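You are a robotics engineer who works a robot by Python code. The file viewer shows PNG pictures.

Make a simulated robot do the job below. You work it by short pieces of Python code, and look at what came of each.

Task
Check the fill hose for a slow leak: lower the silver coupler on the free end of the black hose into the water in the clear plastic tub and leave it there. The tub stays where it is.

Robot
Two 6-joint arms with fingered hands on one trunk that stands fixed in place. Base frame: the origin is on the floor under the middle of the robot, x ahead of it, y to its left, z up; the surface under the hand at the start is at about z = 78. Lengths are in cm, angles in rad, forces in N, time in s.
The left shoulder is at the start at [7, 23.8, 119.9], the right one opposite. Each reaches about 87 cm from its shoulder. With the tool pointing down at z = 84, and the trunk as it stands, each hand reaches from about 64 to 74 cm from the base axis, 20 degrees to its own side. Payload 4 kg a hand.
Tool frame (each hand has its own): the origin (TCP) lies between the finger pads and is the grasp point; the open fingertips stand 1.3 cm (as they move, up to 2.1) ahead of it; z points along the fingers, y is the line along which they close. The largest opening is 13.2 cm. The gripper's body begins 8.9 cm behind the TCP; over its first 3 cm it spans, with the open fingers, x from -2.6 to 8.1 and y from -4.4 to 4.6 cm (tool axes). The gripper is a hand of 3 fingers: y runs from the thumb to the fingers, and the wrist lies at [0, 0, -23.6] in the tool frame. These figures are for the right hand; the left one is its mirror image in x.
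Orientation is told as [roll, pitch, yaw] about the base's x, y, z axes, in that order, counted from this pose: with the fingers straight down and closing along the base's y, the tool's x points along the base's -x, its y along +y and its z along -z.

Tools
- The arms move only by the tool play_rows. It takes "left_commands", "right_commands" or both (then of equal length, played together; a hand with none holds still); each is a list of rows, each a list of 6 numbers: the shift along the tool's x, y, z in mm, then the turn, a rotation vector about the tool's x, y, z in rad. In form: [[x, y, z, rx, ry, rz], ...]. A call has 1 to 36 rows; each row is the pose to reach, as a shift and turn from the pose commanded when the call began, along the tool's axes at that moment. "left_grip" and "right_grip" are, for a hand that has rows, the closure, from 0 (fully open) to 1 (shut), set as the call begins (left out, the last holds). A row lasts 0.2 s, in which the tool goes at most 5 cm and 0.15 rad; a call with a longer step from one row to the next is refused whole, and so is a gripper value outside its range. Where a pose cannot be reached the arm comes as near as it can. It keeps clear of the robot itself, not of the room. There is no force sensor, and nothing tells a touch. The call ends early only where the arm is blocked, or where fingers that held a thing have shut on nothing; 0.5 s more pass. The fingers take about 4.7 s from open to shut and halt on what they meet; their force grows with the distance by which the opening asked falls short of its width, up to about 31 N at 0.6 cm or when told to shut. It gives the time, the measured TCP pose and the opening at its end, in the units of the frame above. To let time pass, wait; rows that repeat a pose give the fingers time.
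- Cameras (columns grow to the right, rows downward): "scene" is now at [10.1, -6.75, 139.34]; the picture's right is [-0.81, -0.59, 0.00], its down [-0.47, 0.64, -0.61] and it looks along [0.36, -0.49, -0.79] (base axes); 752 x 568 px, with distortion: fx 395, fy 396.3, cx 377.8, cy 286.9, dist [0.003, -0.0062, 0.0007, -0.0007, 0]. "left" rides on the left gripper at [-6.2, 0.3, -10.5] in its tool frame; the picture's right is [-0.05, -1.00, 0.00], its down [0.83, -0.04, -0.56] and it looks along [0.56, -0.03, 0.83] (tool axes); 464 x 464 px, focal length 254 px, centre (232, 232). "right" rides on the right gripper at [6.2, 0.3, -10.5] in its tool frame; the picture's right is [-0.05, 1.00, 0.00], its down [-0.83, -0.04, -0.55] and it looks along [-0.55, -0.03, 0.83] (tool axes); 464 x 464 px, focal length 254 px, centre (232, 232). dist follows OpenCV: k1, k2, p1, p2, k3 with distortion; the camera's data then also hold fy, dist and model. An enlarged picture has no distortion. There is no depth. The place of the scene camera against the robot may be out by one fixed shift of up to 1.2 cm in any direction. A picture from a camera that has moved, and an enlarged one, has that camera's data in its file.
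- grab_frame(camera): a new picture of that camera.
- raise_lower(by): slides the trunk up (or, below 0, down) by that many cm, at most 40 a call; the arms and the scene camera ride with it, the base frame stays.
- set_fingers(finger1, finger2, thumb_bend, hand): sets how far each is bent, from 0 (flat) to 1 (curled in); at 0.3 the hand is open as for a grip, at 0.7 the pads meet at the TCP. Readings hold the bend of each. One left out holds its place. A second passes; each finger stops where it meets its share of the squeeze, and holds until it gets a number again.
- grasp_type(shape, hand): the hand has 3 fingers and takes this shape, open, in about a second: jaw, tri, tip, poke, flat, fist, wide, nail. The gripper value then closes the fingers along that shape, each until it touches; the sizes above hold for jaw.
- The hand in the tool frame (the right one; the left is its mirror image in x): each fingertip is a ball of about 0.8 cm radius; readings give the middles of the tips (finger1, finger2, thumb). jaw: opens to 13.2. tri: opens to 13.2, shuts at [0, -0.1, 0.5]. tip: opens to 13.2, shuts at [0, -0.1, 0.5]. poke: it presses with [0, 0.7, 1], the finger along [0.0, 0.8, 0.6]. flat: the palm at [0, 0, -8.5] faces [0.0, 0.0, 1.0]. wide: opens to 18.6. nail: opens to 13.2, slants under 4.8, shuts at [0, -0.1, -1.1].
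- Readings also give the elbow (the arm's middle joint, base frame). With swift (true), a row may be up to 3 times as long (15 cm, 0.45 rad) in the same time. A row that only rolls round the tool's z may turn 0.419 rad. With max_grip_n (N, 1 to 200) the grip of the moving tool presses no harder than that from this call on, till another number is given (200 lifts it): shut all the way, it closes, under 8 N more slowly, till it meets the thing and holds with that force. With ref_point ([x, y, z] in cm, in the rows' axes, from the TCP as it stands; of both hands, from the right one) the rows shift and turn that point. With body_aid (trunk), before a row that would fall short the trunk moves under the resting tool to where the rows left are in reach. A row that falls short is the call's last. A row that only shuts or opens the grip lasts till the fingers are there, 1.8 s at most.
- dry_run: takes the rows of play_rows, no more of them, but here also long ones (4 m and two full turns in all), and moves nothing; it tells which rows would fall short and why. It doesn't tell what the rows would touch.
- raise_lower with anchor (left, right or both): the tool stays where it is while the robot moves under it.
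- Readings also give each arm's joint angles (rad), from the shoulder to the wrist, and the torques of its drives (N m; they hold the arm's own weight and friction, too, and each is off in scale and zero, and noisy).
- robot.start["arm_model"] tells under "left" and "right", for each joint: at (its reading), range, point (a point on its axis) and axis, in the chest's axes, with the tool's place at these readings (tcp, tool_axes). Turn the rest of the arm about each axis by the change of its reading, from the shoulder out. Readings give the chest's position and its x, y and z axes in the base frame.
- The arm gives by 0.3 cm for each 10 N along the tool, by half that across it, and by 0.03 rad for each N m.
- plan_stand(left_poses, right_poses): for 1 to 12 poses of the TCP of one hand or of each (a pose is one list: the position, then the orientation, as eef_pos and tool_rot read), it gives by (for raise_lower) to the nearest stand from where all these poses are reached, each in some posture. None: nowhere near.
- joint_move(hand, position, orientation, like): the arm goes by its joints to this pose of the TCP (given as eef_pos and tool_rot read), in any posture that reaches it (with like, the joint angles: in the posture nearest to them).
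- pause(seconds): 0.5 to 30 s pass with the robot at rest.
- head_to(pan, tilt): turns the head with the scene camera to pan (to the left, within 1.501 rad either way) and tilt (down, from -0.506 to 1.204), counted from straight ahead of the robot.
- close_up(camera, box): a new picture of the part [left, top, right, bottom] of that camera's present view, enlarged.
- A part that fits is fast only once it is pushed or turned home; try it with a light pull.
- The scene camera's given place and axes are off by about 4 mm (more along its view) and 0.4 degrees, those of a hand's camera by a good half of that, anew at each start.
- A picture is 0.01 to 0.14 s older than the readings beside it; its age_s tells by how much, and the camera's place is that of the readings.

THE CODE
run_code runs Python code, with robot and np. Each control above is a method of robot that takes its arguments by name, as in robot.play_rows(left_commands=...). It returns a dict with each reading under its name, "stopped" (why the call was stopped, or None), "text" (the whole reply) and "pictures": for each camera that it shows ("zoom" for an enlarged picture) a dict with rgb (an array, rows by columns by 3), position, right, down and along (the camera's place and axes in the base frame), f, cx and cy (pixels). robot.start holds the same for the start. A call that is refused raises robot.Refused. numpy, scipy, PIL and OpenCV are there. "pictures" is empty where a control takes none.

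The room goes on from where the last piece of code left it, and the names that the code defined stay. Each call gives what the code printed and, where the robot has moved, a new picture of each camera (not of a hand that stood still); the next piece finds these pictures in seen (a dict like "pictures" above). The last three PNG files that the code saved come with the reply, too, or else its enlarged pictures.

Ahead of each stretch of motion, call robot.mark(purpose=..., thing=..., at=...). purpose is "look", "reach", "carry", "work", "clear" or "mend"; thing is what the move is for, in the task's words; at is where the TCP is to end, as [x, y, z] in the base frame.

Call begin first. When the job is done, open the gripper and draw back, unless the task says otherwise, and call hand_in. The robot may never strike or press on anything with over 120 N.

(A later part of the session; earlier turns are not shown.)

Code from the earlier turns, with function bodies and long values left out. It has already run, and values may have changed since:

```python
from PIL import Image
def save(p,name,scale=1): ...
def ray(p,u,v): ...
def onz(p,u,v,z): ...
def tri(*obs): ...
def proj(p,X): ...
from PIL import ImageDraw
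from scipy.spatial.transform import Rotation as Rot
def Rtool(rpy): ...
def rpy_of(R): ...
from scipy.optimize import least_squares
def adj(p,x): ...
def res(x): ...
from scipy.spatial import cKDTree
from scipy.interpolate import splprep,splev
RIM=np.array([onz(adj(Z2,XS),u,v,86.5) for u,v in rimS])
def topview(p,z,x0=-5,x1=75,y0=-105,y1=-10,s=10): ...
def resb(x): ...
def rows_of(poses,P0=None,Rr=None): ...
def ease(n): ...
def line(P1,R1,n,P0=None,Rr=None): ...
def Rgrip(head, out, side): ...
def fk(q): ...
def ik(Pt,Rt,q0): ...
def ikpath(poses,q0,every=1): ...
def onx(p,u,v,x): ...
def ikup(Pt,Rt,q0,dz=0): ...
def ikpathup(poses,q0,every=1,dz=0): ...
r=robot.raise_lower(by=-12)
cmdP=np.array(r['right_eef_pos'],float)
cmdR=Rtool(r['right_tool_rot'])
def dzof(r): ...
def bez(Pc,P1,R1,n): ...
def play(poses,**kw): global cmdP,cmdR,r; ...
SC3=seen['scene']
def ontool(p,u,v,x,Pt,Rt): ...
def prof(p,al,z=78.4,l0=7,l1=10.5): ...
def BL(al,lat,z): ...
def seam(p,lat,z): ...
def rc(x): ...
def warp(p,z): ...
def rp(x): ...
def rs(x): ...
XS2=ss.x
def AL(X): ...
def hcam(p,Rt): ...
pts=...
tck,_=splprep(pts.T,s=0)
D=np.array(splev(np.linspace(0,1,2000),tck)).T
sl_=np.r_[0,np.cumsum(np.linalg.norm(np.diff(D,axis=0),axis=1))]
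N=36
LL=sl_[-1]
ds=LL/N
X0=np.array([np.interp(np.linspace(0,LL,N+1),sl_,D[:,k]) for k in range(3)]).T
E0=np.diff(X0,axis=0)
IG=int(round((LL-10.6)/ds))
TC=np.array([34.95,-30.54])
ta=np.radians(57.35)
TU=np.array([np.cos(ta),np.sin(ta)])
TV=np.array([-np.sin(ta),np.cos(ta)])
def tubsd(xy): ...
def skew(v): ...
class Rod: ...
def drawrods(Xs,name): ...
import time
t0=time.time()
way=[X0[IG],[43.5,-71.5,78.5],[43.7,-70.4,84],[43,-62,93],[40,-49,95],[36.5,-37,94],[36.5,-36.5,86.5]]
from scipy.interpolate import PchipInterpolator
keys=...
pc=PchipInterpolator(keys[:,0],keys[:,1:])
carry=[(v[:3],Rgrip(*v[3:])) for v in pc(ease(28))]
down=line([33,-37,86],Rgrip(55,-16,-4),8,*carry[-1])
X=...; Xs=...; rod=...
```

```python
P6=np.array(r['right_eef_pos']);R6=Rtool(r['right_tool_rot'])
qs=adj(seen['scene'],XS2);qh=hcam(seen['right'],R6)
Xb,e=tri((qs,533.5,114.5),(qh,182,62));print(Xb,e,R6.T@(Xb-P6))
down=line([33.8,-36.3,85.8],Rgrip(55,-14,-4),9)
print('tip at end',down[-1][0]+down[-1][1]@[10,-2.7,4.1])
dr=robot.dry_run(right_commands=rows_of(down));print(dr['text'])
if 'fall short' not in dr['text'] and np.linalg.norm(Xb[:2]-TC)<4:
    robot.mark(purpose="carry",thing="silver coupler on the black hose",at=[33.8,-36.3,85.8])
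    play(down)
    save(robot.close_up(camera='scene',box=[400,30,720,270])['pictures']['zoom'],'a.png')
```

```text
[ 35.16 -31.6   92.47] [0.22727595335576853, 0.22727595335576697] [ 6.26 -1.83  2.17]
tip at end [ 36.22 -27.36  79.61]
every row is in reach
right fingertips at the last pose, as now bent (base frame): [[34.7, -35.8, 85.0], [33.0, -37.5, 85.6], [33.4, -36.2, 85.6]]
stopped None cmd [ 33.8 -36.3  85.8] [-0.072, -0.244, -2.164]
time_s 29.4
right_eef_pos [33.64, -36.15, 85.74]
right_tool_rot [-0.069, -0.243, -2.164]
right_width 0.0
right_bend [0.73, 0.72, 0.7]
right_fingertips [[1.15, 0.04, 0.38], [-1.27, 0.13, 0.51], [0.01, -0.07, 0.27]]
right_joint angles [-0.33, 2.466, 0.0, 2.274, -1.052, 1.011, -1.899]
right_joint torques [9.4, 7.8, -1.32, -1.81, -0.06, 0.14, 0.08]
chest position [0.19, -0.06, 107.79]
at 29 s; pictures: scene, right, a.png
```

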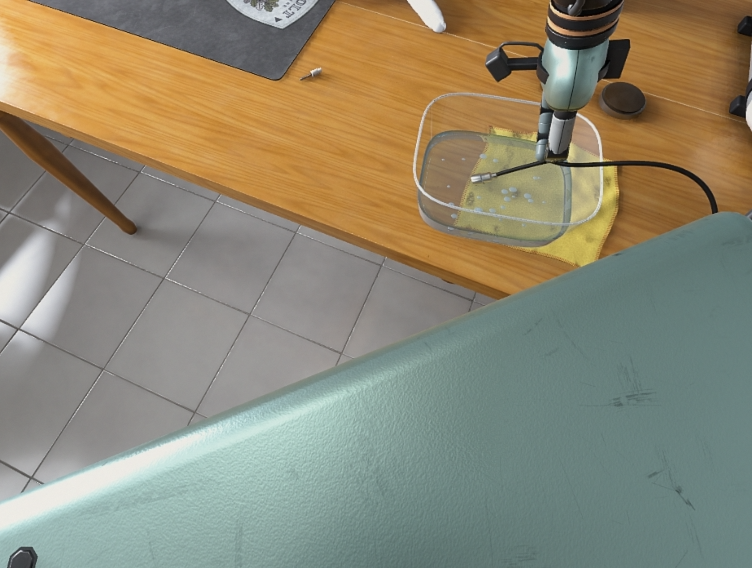

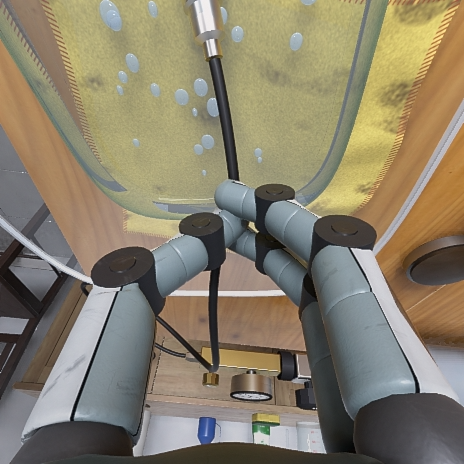

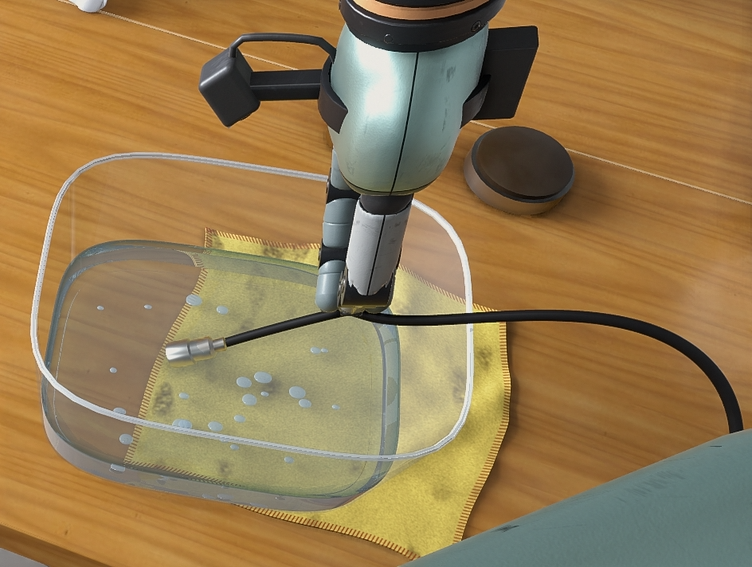

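```python
P7=np.array(r['right_eef_pos']);R7=Rtool(r['right_tool_rot'])
ZT=robot.close_up(camera='scene',box=[440,110,620,245])['pictures']['zoom'];save(ZT,'a.png')
RC7=robot.grab_frame(camera='right')['pictures']['right'];save(RC7,'b.png',2)
qs=adj(seen['scene'],XS2);qh=hcam(seen['right'],R7)
Xb,e=tri((qs,496,175),(qh,214,58));print(Xb,e,R7.T@(Xb-P7))
a=SC3['rgb'][70:280,400:640].astype(float);b=robot.grab_frame(camera='scene')['pictures']['scene']['rgb'][70:280,400:640].astype(float)
Image.fromarray(np.stack([a[...,2],b[...,2],b[...,2]],-1).astype(np.uint8)).resize((960,840),Image.LANCZOS).save('c.png')
```

```text
[ 35.96 -31.15  81.15] [0.08772916581366506, 0.08772916581365324] [ 6.39 -0.65  3.2 ]
at 29 s; pictures: a.png, b.png, c.png
```

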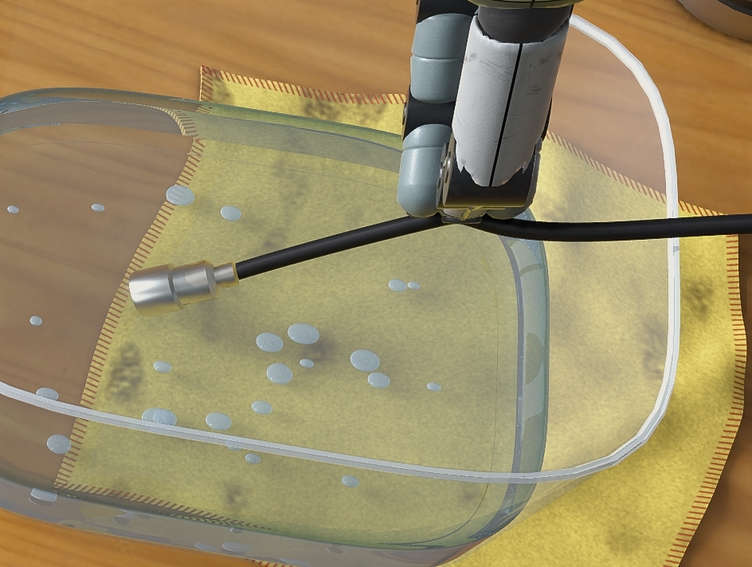

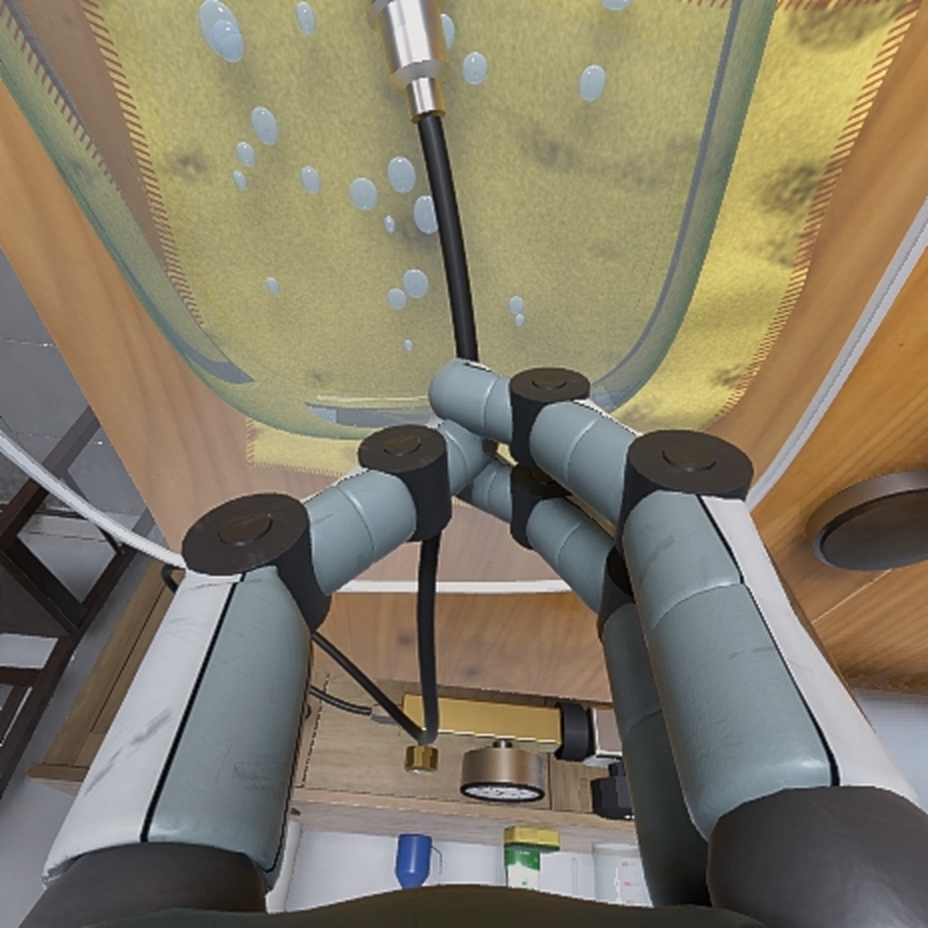

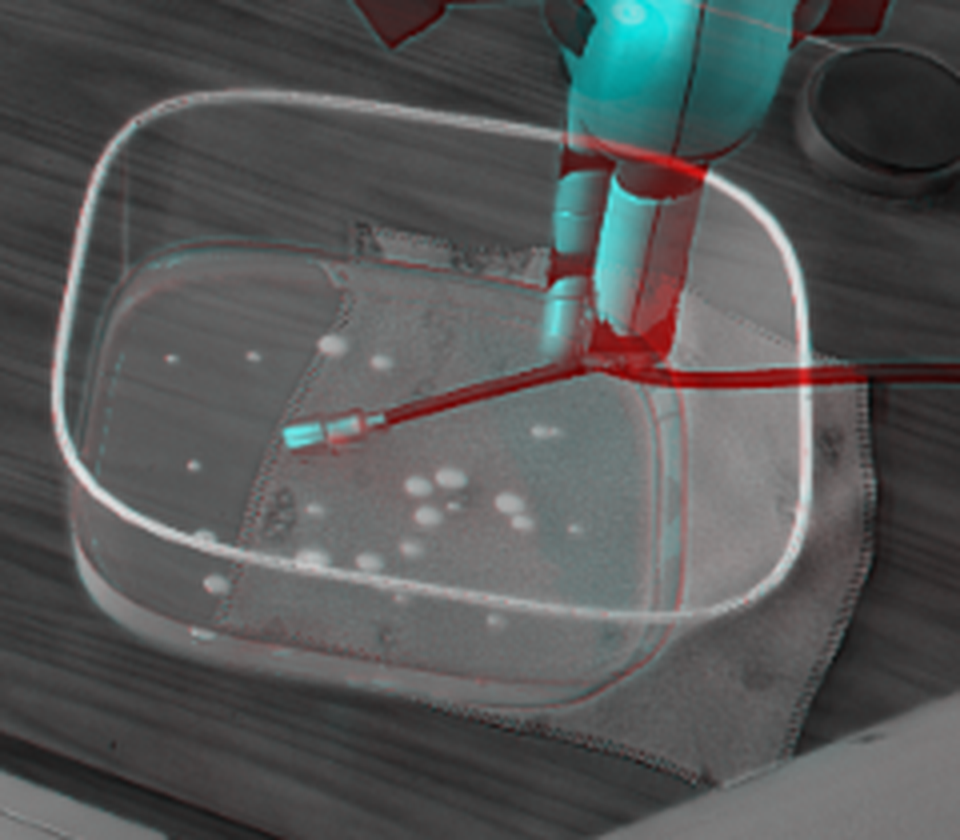

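```python
up=[(cmdP.copy(),cmdR.copy())]+bez([34,-36.5,96],[37,-40,102],Rgrip(55,0,0),14)
ikpathup(up,r['right_joint angles'],3,dzof(r))
dr=robot.dry_run(right_commands=rows_of(up));print(dr['text'])
if 'fall short' not in dr['text']:
    robot.mark(purpose="clear",thing="black hose",at=[37,-40,102])
    play(up,right_grip=0.0)
    save(robot.close_up(camera='scene',box=[400,30,720,270])['pictures']['zoom'],'a.png')
```

```text
0 [ 33.8 -36.3  85.8] [-0.34  2.48  0.    2.26 -1.04  1.   -1.91] 0.0 elbow [ 18.38 -43.48 130.67]
3 [ 33.94 -36.46  89.07] [-0.2   2.4   0.    2.27 -1.02  1.11 -1.94] 0.0 elbow [ 14.86 -45.34 130.46]
6 [ 34.44 -37.02  93.48] [-0.04  2.32  0.    2.24 -0.99  1.26 -2.  ] 0.0 elbow [ 10.93 -47.36 129.43]
9 [ 35.35 -38.08  97.67] [ 0.09  2.26  0.    2.17 -0.95  1.37 -2.06] 0.0 elbow [  8.29 -48.6  128.32]
12 [ 36.43 -39.34 100.77] [ 0.15  2.23  0.    2.08 -0.92  1.43 -2.13] 0.0 elbow [  7.06 -49.1  127.73]
14 [ 37. -40. 102.] [ 0.17  2.23 -0.    2.04 -0.91  1.45 -2.16] 0.0 elbow [  6.74 -49.21 127.58]
every row is in reach
right fingertips at the last pose, as now bent (base frame): [[37.5, -39.0, 101.8], [36.2, -41.0, 101.6], [36.7, -39.9, 101.8]]
stopped None cmd [ 37. -40. 102.] [0.0, 0.0, -2.182]
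time_s 34.0
right_eef_pos [36.81, -40.0, 102.16]
right_tool_rot [0.002, 0.001, -2.182]
right_width 13.06
right_bend [0.3, 0.29, 0.3]
right_fingertips [[1.2, 7.44, 0.45], [-1.22, 7.45, 0.45], [-0.06, -7.5, 0.38]]
right_joint angles [0.18, 2.227, 0.0, 2.042, -0.904, 1.454, -2.161]
right_joint torques [5.85, 10.53, -1.33, -3.65, 0.01, -0.11, -0.01]
chest position [0.24, -0.12, 107.91]
at 34 s; pictures: scene, right, a.png
```

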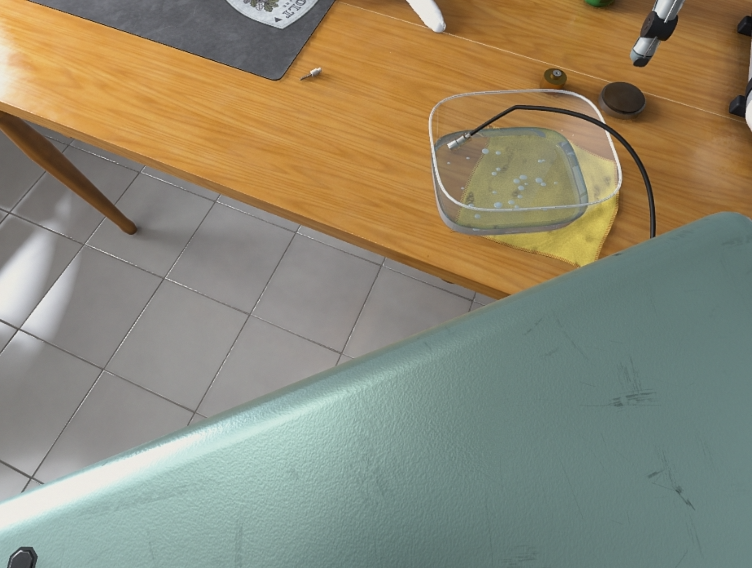

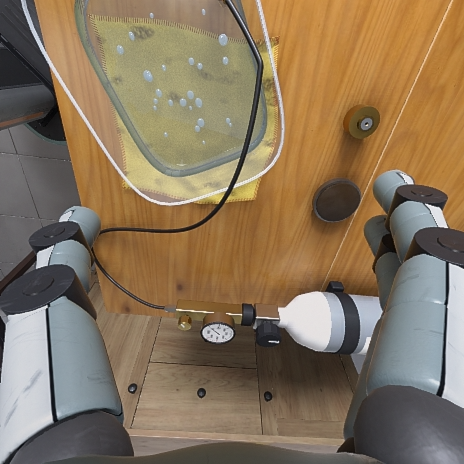

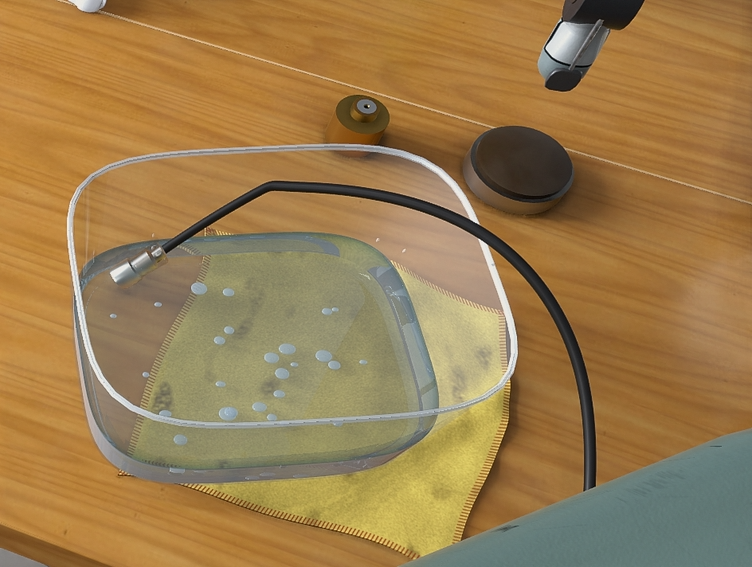

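```python
ZU=robot.close_up(camera='scene',box=[400,70,660,266])['pictures']['zoom'];save(ZU,'a.png')
ZV=robot.close_up(camera='scene',box=[400,30,720,270])['pictures']['zoom']
SC8=robot.grab_frame(camera='scene')['pictures']['scene']
new=[(71,215),(85,178),(130,160),(200,151),(290,147),(370,147),(420,158),(458,190),(483,245),(502,310),(514,360),(500,393),(460,408),(380,419),(280,423),(190,423),(135,412),(100,385),(84,340),(75,275)]
old=[(36,335),(42,270),(52,205),(75,170),(120,155),(200,160),(290,173),(430,208),(462,245),(470,300),(470,400),(450,440),(400,458),(300,450),(200,437),(110,418),(60,390)]
qv=adj(ZV,XS2)
A_old=np.array([onz(qv,u,v,86.5)[:2] for u,v in old]);A_new=np.array([onz(qv,u,v,86.5)[:2] for u,v in new])
tck,_=splprep(np.r_[RIM[:,:2],RIM[:1,:2]].T,s=0,per=1);RD=np.array(splev(np.linspace(0,1,4000),tck)).T;KD=cKDTree(RD-TC)
def fitrim(A):
    def f(x):
        c,s=np.cos(x[2]),np.sin(x[2]);return KD.query((A-x[:2])@np.array([[c,-s],[s,c]]))[0]
    o=least_squares(f,[*A.mean(0),0.1],diff_step=None);return np.r_[o.x[:2],np.degrees(o.x[2])],np.abs(o.fun).mean()
print(fitrim(A_old),fitrim(A_new))
a=SC3['rgb'][60:280,400:660].astype(float);b=SC8['rgb'][60:280,400:660].astype(float)
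Image.fromarray(np.stack([a[...,2],b[...,2],b[...,2]],-1).astype(np.uint8)).resize((1040,880),Image.LANCZOS).save('b.png')
save(robot.close_up(camera='right',box=[20,0,320,300])['pictures']['zoom'],'c.png',2)
```

```text
(array([ 34.97, -30.85,   0.54]), np.float64(0.19454834479394434)) (array([ 35.48, -33.03,  14.1 ]), np.float64(0.181118888856166))
at 34 s; pictures: a.png, b.png, c.png
```

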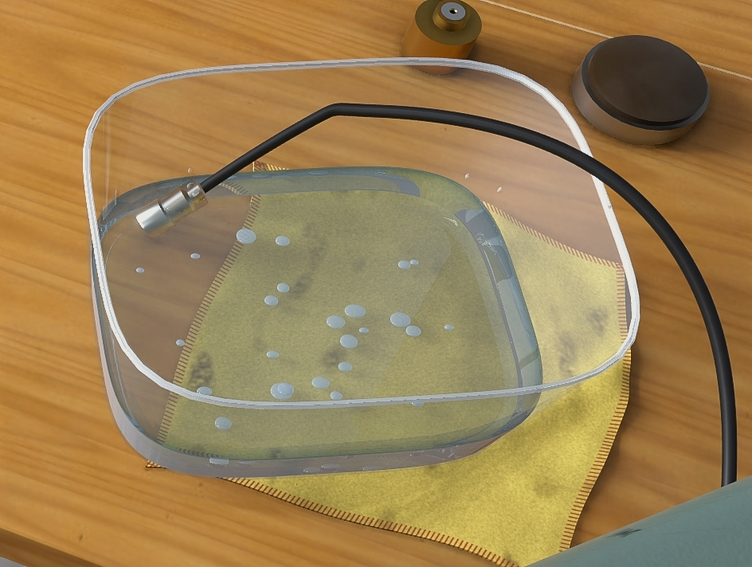

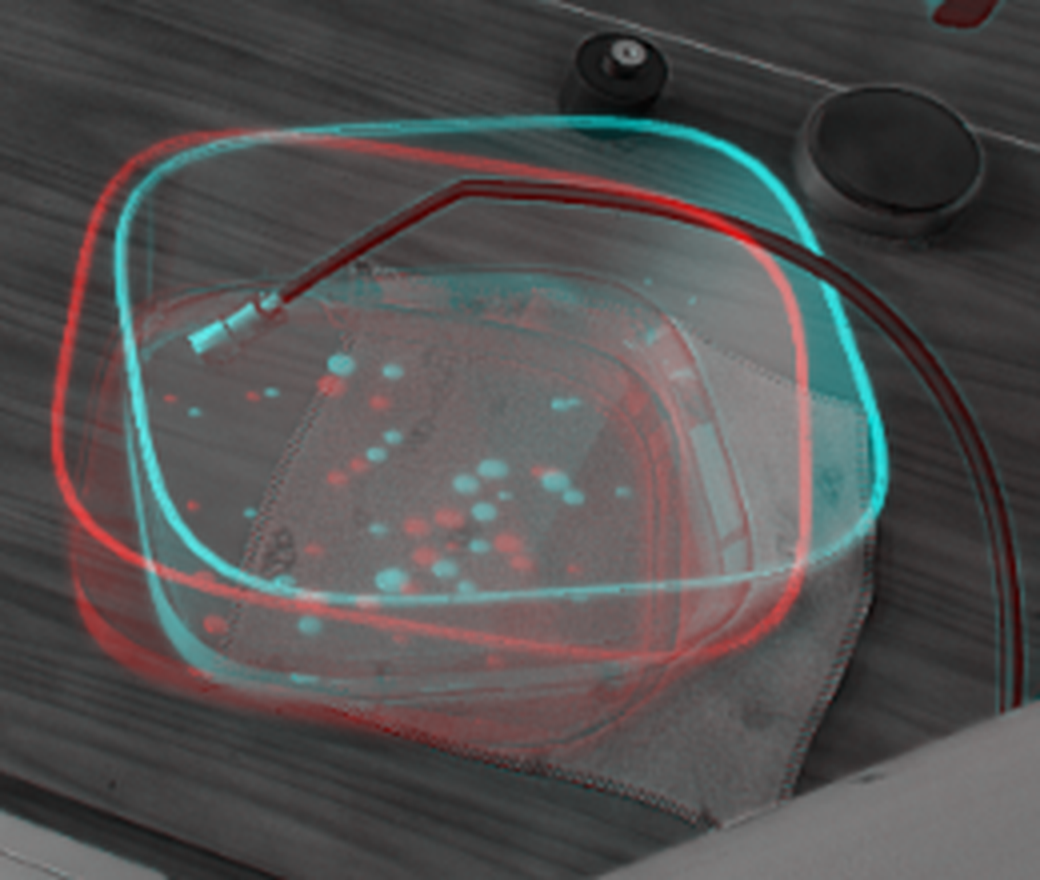

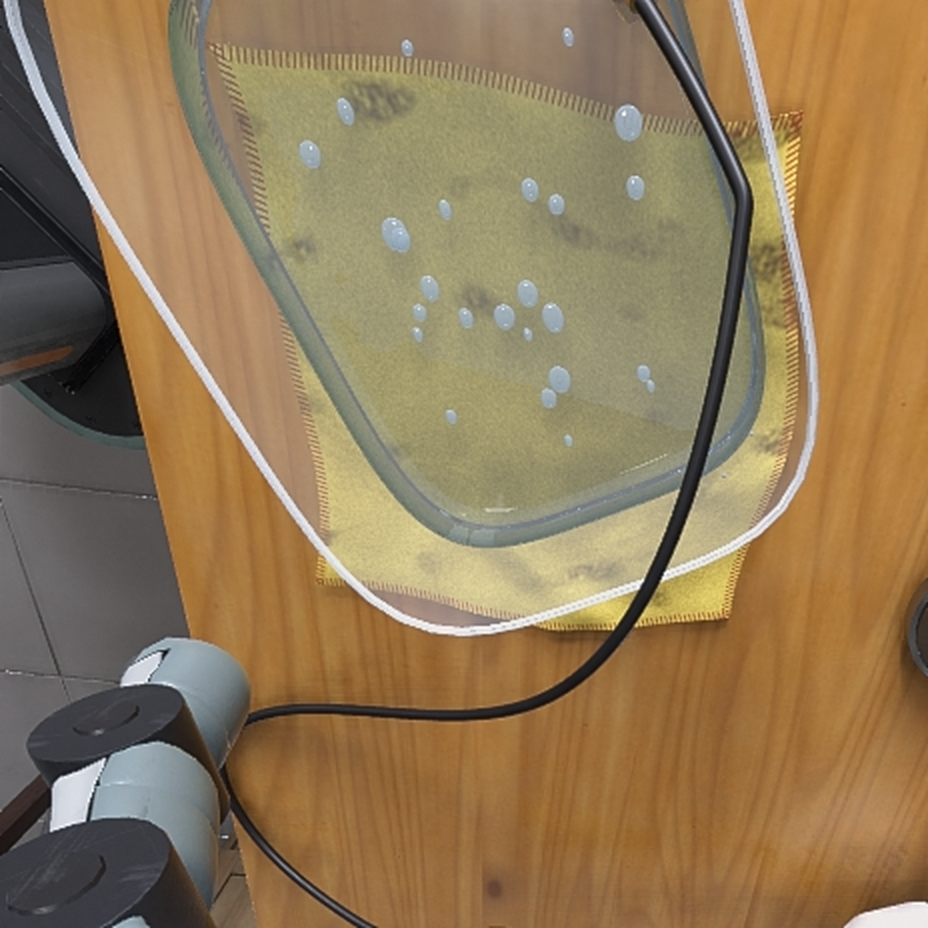

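```python
P8=np.array(r['right_eef_pos']);R8=Rtool(r['right_tool_rot'])
ZW=robot.close_up(camera='scene',box=[420,95,545,189])['pictures']['zoom'];save(ZW,'a.png',1.5)
ZX=robot.close_up(camera='right',box=[195,0,285,90])['pictures']['zoom'];save(ZX,'b.png',2)
ZY=robot.close_up(camera='right',box=[20,0,320,300])['pictures']['zoom']
qh=hcam(ZY,R8);qs=adj(ZU,XS2)
for n,a,b in [('kink',(337,108),(743,197)),('drop1',(246,236),(628,122)),('drop2',(282,390),(396,234)),('drop3',(449,327),(568,440)),('drop4',(223,423),(310,154)),('drop5',(195,256),(568,36)),('rimx',(594,163),(652,581))]:
    print(n,tri((qs,*a),(qh,b[0]/2,b[1]/2)))
def curve(p,uvs):
    uvs=np.array(uvs,float);t=np.r_[0,np.cumsum(np.linalg.norm(np.diff(uvs,axis=0),axis=1))];tt=np.linspace(0,t[-1],500)
    return PchipInterpolator(t,uvs)(tt)
cs=curve(qs,[(141,220),(204,187),(270,146),(337,108),(400,111),(470,120),(540,140),(594,163),(650,205),(695,270),(720,350),(729,420),(727,480)])
HOSE=[]
for b in [(640,0),(690,88),(743,197),(731,300),(712,410),(685,505),(652,581),(610,645),(560,690),(500,712),(420,714),(330,710),(255,717)]:
    best=min((tri((qs,*a),(qh,b[0]/2,b[1]/2)) for a in cs),key=lambda t:t[1][0]+(100 if not 77<t[0][2]<92 else 0));print(b,best);HOSE.append(best[0])
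save(robot.close_up(camera='scene',box=[380,60,720,316])['pictures']['zoom'],'c.png',1.5)
```

```text
kink (array([ 42.41, -36.35,  85.42]), [0.21417460301911648, 0.21417460301911903])
drop1 (array([ 41.04, -32.56,  79.83]), [0.13956767803326844, 0.13956767803325404])
drop2 (array([ 32.45, -29.98,  79.6 ]), [0.2020474997220103, 0.20204749972201416])
drop3 (array([ 32.55, -39.15,  79.7 ]), [0.23839706473940211, 0.23839706473940026])
drop4 (array([ 31.9 , -26.59,  79.54]), [0.18463862796809324, 0.18463862796809125])
drop5 (array([ 40.92, -29.68,  79.74]), [0.12015045241760401, 0.12015045241759285])
rimx (array([ 33.7 , -43.3 ,  87.66]), [0.13323200996775708, 0.1332320099677599])
(640, 0) (array([ 43.2 , -30.56,  81.47]), [0.007054104436643993, 0.007054104436631535])
(690, 88) (array([ 43.04, -33.17,  82.85]), [0.0028359252959341955, 0.0028359252959345156])
(743, 197) (array([ 42.59, -36.23,  85.12]), [0.0007113433412763154, 0.0007113433412739243])
(731, 300) (array([ 40.8 , -38.06,  86.05]), [0.016250977527741142, 0.01625097752772853])
(712, 410) (array([ 38.58, -40.09,  86.87]), [0.00658553960156224, 0.006585539601547511])
(685, 505) (array([ 36.21, -41.83,  87.42]), [0.008509074018965836, 0.008509074018962828])
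(652, 581) (array([ 33.84, -43.12,  87.82]), [0.008066596260000634, 0.00806659626001213])
(610, 645) (array([ 31.15, -44.13,  87.82]), [0.004582016981966497, 0.004582016981976935])
(560, 690) (array([ 28.22, -44.67,  87.28]), [0.006901121095227619, 0.006901121095227928])
(500, 712) (array([ 25.67, -44.04,  87.15]), [0.0026327017319357875, 0.002632701731934866])
(420, 714) (array([ 24.94, -41.43,  89.73]), [0.002630146486816226, 0.00263014648683915])
(330, 710) (array([ 24.28, -39.02,  91.97]), [0.10769212632572502, 0.10769212632572488])
(255, 717) (array([ 22.08, -37.85,  91.98]), [0.250914303192663, 0.25091430319267843])
at 34 s; pictures: a.png, b.png, c.png
```

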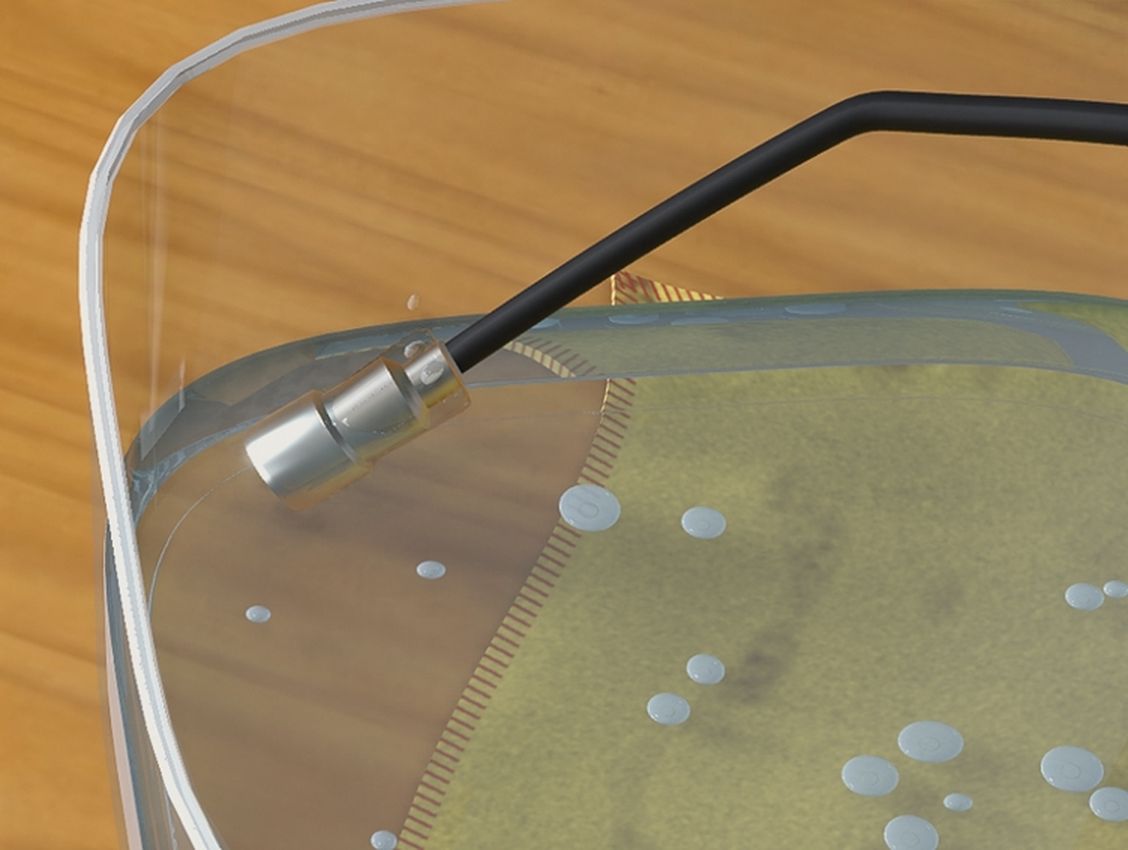

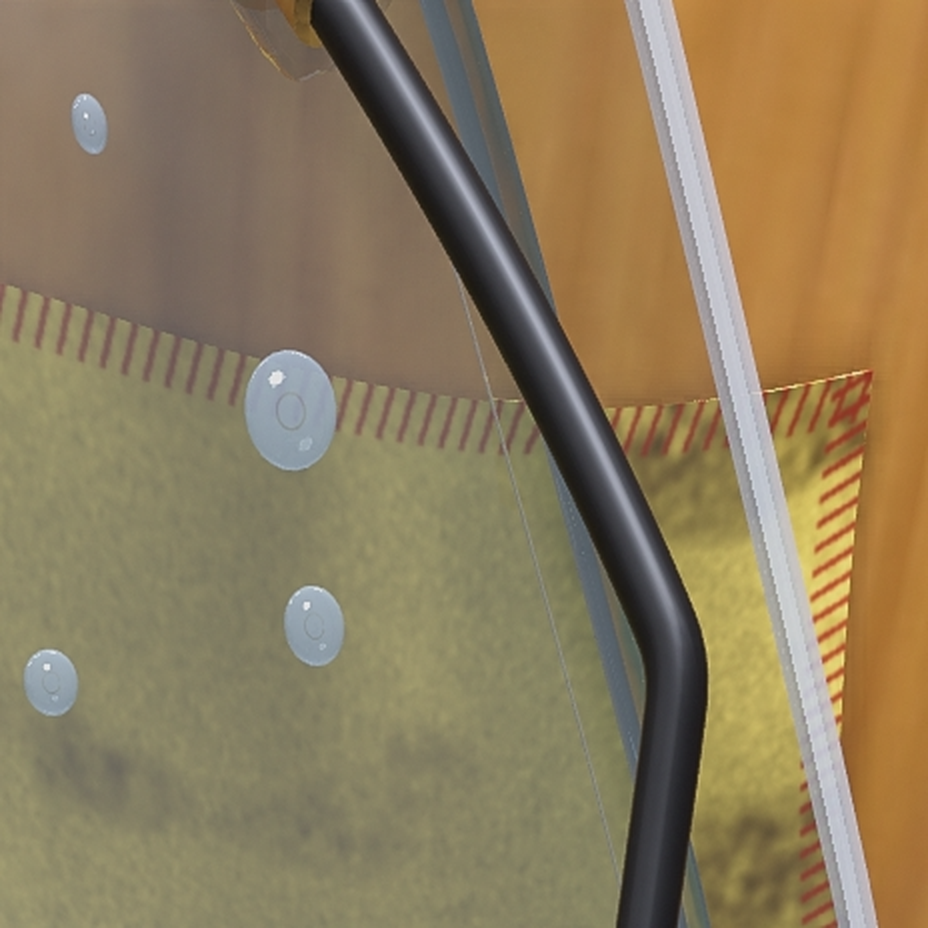

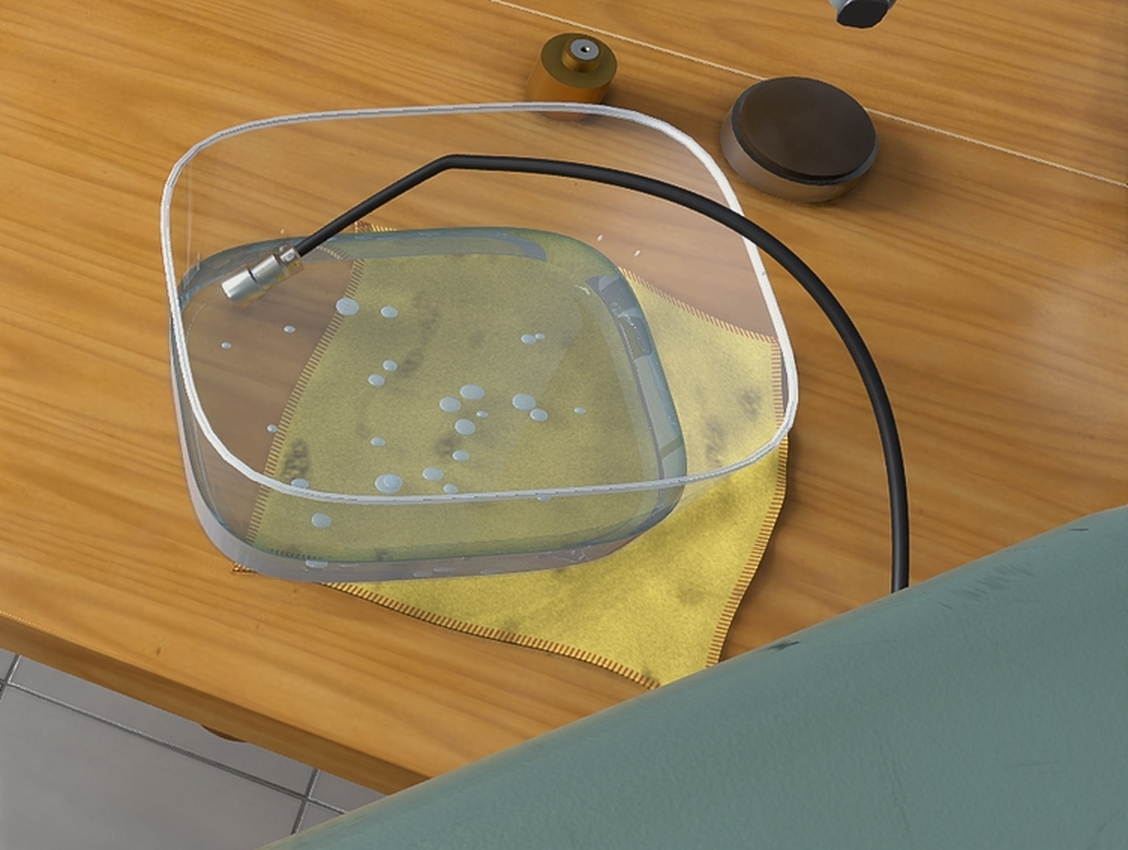

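```python
rimH=[(738,0),(765,130),(795,260),(812,390),(806,470),(775,515),(720,550),(620,592),(540,620),(470,632),(420,625),(365,595),(320,545),(260,460),(190,355),(100,215),(50,125),(8,10)]
A_h=np.array([onz(qh,u/2,v/2,86.6)[:2] for u,v in rimH]);fh=fitrim(A_h);print(fh);print(A_h[3:9])
def rot2(a):a=np.radians(a);return np.array([[np.cos(a),-np.sin(a)],[np.sin(a),np.cos(a)]])
dC=np.array([0.51,-2.18]);dA=13.6
Cn=0.5*(fh[0][:2]+fitrim(A_new)[0][:2]);Co=Cn-dC
RN=(RD-TC)@rot2(dA).T+Cn
n0=rot2(-64)@[1,0];c0=RN[np.argmax(RN@n0)];t0_=c0+0.9*n0;t1_=rot2(-dA)@(t0_-Cn)+Co
print('contact',c0,'thumb from',t0_,'to',t1_)
Rp=Rgrip(52,0,0);Rq=Rgrip(45,0,0);TH=np.array([0,-7.5,0.4])
def tcp_th(xy,z,Rm):return np.r_[xy,z]-Rm@TH
pre=tcp_th(t0_+1.5*n0,85.1,Rp)
appr=bez(pre+[1.2,-1.8,15],pre,Rp,13)
push=[(tcp_th(t0_+k*n0,85.1,Rp),Rp) for k in(1.0,0.5,0.1)]+line(tcp_th(t1_,85.1,Rq),Rq,12,tcp_th(t0_,85.1,Rp),Rp)
for p,Rm in appr[5:]:
    t=p+Rm@TH;print(t,cKDTree(RN).query(t[:2])[0].__round__(2))
ikpathup(appr+push,r['right_joint angles'],4,dzof(r))
print(robot.dry_run(right_commands=rows_of(appr+push))['text'])
```

```text
(array([ 35.35, -32.34,  15.21]), np.float64(0.05655060387717527))
[[ 41.35 -41.58]
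 [ 39.89 -43.57]
 [ 38.26 -44.22]
 [ 36.07 -44.09]
 [ 32.33 -43.18]
 [ 29.32 -42.24]]
contact [ 39.12 -44.16] thumb from [ 39.51 -44.97] to [ 36.   -43.41]
[ 37.91 -44.1   97.49] 0.44
[ 38.8  -45.12  95.9 ] 0.77
[ 39.48 -45.86  94.1 ] 1.7
[ 39.93 -46.33  92.14] 2.31
[ 40.18 -46.55  90.14] 2.61
[ 40.27 -46.57  88.2 ] 2.67
[ 40.25 -46.47  86.48] 2.57
[ 40.17 -46.32  85.1 ] 2.4
0 [ 37.94 -41.16 101.83] [ 0.14  2.22 -0.    2.   -0.92  1.45 -2.19] 0.0 elbow [  7.41 -49.41 127.44]
4 [ 42.88 -47.25  99.2 ] [-0.07  2.21  0.    1.75 -0.95  1.39 -2.36] 0.0 elbow [ 11.53 -49.49 126.84]
8 [ 45.9  -50.86  92.54] [-0.3   2.19  0.    1.63 -0.97  1.24 -2.44] 0.0 elbow [ 15.43 -49.92 124.82]
12 [ 46.08 -50.94  85.5 ] [-0.44  2.15 -0.    1.65 -1.03  1.08 -2.4 ] 0.0 elbow [ 17.36 -50.6  122.53]
16 [ 45.21 -49.55  85.5 ] [-0.4   2.12 -0.    1.72 -1.08  1.1  -2.33] 0.0 elbow [ 16.42 -51.07 122.3 ]
20 [ 43.79 -49.24  85.5 ] [-0.32  2.03 -0.    1.78 -1.19  1.17 -2.22] 0.0 elbow [ 14.39 -52.53 120.49]
24 [ 42.14 -48.89  85.5 ] [-0.19  1.87  0.    1.85 -1.33  1.31 -2.11] 0.0 elbow [ 11.87 -54.39 116.74]
27 [ 41.3  -48.72  85.5 ] [-0.09  1.74  0.    1.88 -1.44  1.44 -2.05] 0.0 elbow [ 10.56 -55.41 112.93]
every row is in reach
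right fingertips at the last pose, as now bent (base frame): [[47.2, -53.1, 85.1], [45.6, -54.9, 85.1], [35.8, -43.4, 85.2]]
at 34 s; pictures: scene
```

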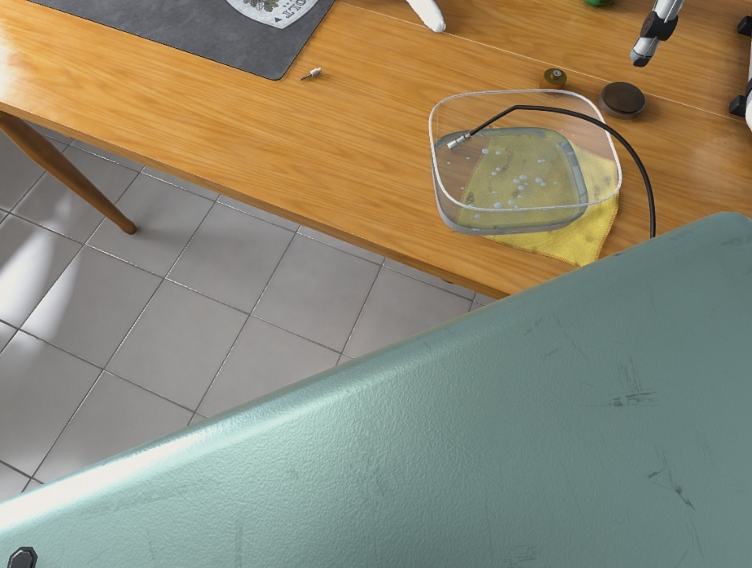

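```python
Rp=Rgrip(53,0,0)
pre=tcp_th(t0_+1.3*n0,85.1,Rp)
appr=bez(pre+[1.2,-1.8,15],pre,Rp,13)
tm=t0_+0.65*(t1_-t0_)
push=[(tcp_th(t0_+k*n0,85.1,Rp),Rp) for k in(0.8,0.35,0.0)]+line(tcp_th(tm,85.1,Rp),Rp,9,tcp_th(t0_,85.1,Rp),Rp)
dr=robot.dry_run(right_commands=rows_of(appr+push));print(dr['text'])
if 'fall short' not in dr['text']:
    robot.mark(purpose="mend",thing="clear plastic tub",at=[float(v) for v in tcp_th(t1_,85.1,Rp)])
    play(appr+push)
    ZU2=robot.close_up(camera='scene',box=[400,30,720,270])['pictures']['zoom'];save(ZU2,'a.png')
    b=robot.grab_frame(camera='scene')['pictures']['scene']['rgb'][60:280,400:660].astype(float);a=SC3['rgb'][60:280,400:660].astype(float)
    Image.fromarray(np.stack([a[...,2],b[...,2],b[...,2]],-1).astype(np.uint8)).resize((1040,880),Image.LANCZOS).save('b.png')
```

```text
every row is in reach
right fingertips at the last pose, as now bent (base frame): [[49.7, -51.9, 85.1], [48.3, -53.9, 85.1], [37.1, -43.9, 85.2]]
stopped None cmd [ 43.22 -48.47  85.5 ] [0.0, 0.0, -2.217]
time_s 39.3
right_eef_pos [43.2, -48.42, 85.66]
right_tool_rot [0.0, -0.003, -2.212]
right_width 13.07
right_bend [0.3, 0.29, 0.3]
right_fingertips [[1.2, 7.44, 0.45], [-1.22, 7.45, 0.45], [-0.02, -7.64, 0.36]]
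right_joint angles [-0.265, 1.988, 0.0, 1.831, -1.236, 1.208, -2.244]
right_joint torques [8.48, 13.5, -1.34, -2.05, 0.06, -0.13, 0.0]
chest position [0.28, -0.13, 107.91]
at 40 s; pictures: scene, right, a.png, b.png
```

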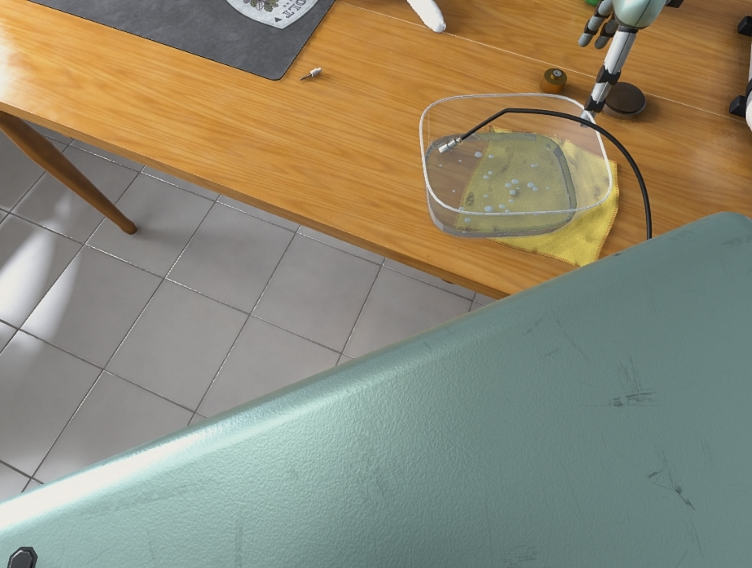

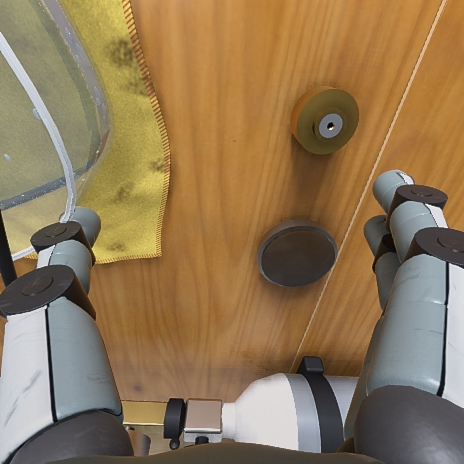

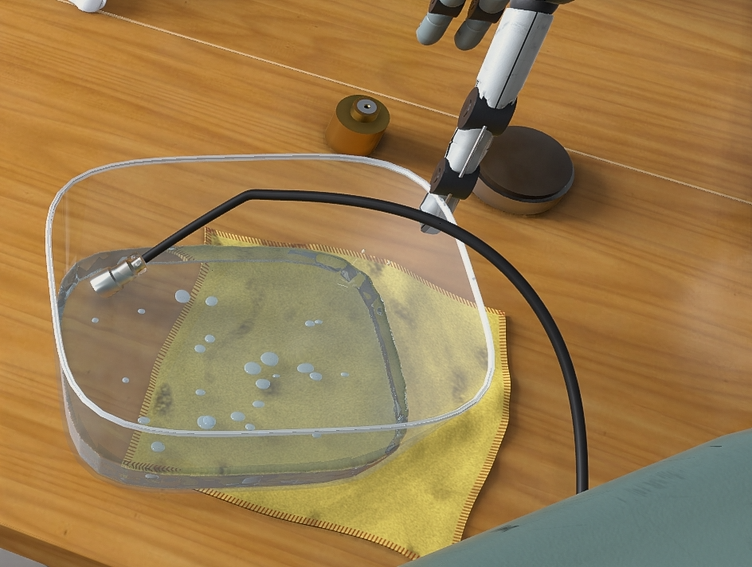

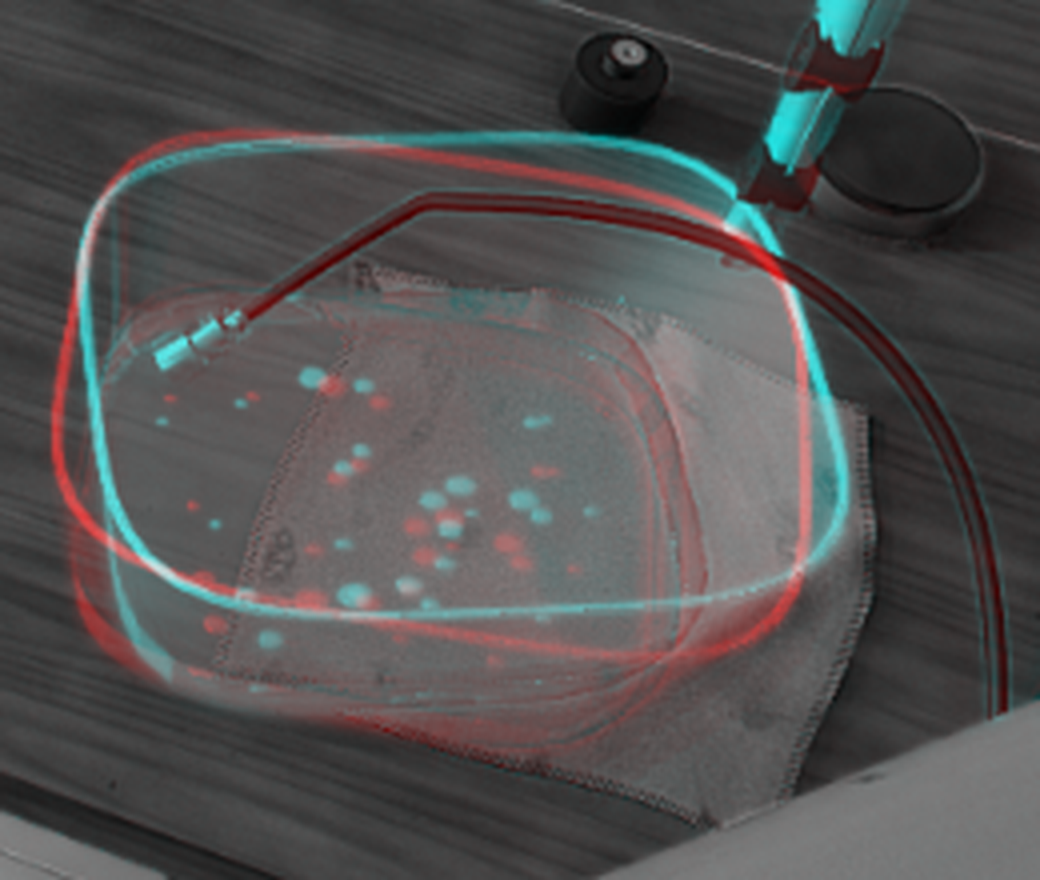

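```python
ZU2=robot.close_up(camera='scene',box=[400,30,720,270])['pictures']['zoom'];qv2=adj(ZU2,XS2)
new2=[(50,225),(62,190),(105,168),(180,159),(270,157),(345,157),(395,168),(440,200),(466,255),(484,320),(492,365),(478,402),(440,420),(360,429),(260,433),(170,432),(115,420),(78,393),(60,345),(52,280)]
A2=np.array([onz(qv2,u,v,86.5)[:2] for u,v in new2]);f2=fitrim(A2);fo=fitrim(A_old);print(f2,fo,f2[0]-fo[0])
print(ZU2['position'],ZV['position'],SC3['position'],ZT['position'])
im=Image.fromarray(ZU2['rgb']);d=ImageDraw.Draw(im)
for u,v in new2:d.ellipse([u-2,v-2,u+2,v+2],fill='blue')
for u,v in old:d.ellipse([u-2,v-2,u+2,v+2],fill='red')
im.save('a.png')
```

```text
(array([ 35.37, -31.68,  12.91]), np.float64(0.11326013110118902)) (array([ 34.97, -30.85,   0.54]), np.float64(0.19454834479394434)) [ 0.4  -0.83 12.37]
[ 10.85  -2.29 125.24] [ 10.81  -2.31 125.24] [ 10.87  -2.33 125.24] [ 10.86  -2.27 125.24]
at 40 s; pictures: a.png
```

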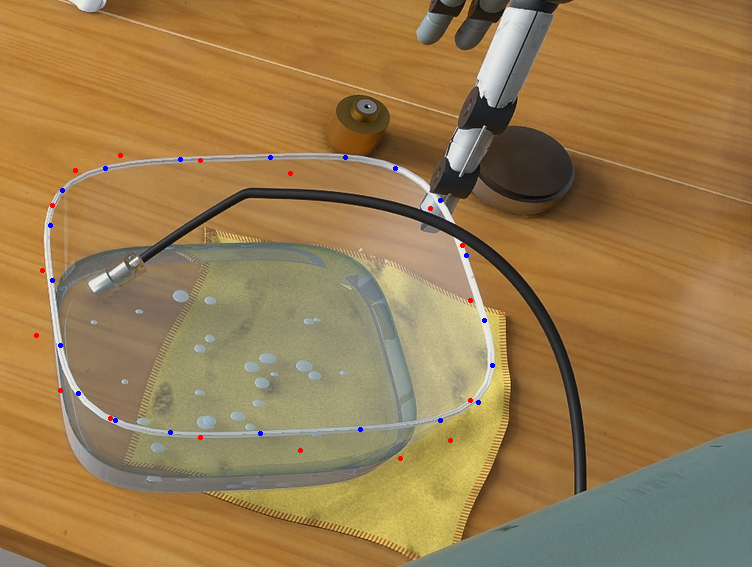

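```python
end=np.array([45,-51,102.])
up=[(cmdP+[0.4,-0.6,0.1],cmdR.copy()),(cmdP+[0.9,-1.4,0.8],cmdR.copy())]
up+=[(up[-1][0]+(end-up[-1][0])*np.array([t**0.6,t**0.6,t]),cmdR.copy()) for t in (0.1,0.25,0.44,0.63,0.8,0.93,1.0)]
dr=robot.dry_run(right_commands=rows_of(up));print(dr['text'])
if 'fall short' not in dr['text']:
    robot.mark(purpose="clear",thing="clear plastic tub",at=[45,-51,102])
    play(up)
    ZF1=robot.close_up(camera='scene',box=[410,100,535,194])['pictures']['zoom'];save(ZF1,'a.png',1.5)
    ZF2=robot.close_up(camera='scene',box=[400,30,720,270])['pictures']['zoom'];save(ZF2,'b.png')
```

```text
every row is in reach
right fingertips at the last pose, as now bent (base frame): [[51.4, -54.5, 101.6], [50.1, -56.4, 101.6], [38.8, -46.5, 101.7]]
stopped None cmd [ 45. -51. 102.] [0.0, 0.0, -2.217]
time_s 42.2
right_eef_pos [44.86, -51.09, 102.01]
right_tool_rot [0.004, -0.004, -2.216]
right_width 13.02
right_bend [0.3, 0.29, 0.31]
right_fingertips [[1.2, 7.44, 0.45], [-1.22, 7.45, 0.45], [0.01, -7.51, 0.4]]
right_joint angles [-0.155, 2.285, 0.0, 1.545, -0.859, 1.429, -2.519]
right_joint torques [9.47, 11.83, -1.19, -3.89, -0.07, 0.02, -0.02]
chest position [0.29, -0.08, 107.91]
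at 42 s; pictures: scene, right, a.png, b.png
```

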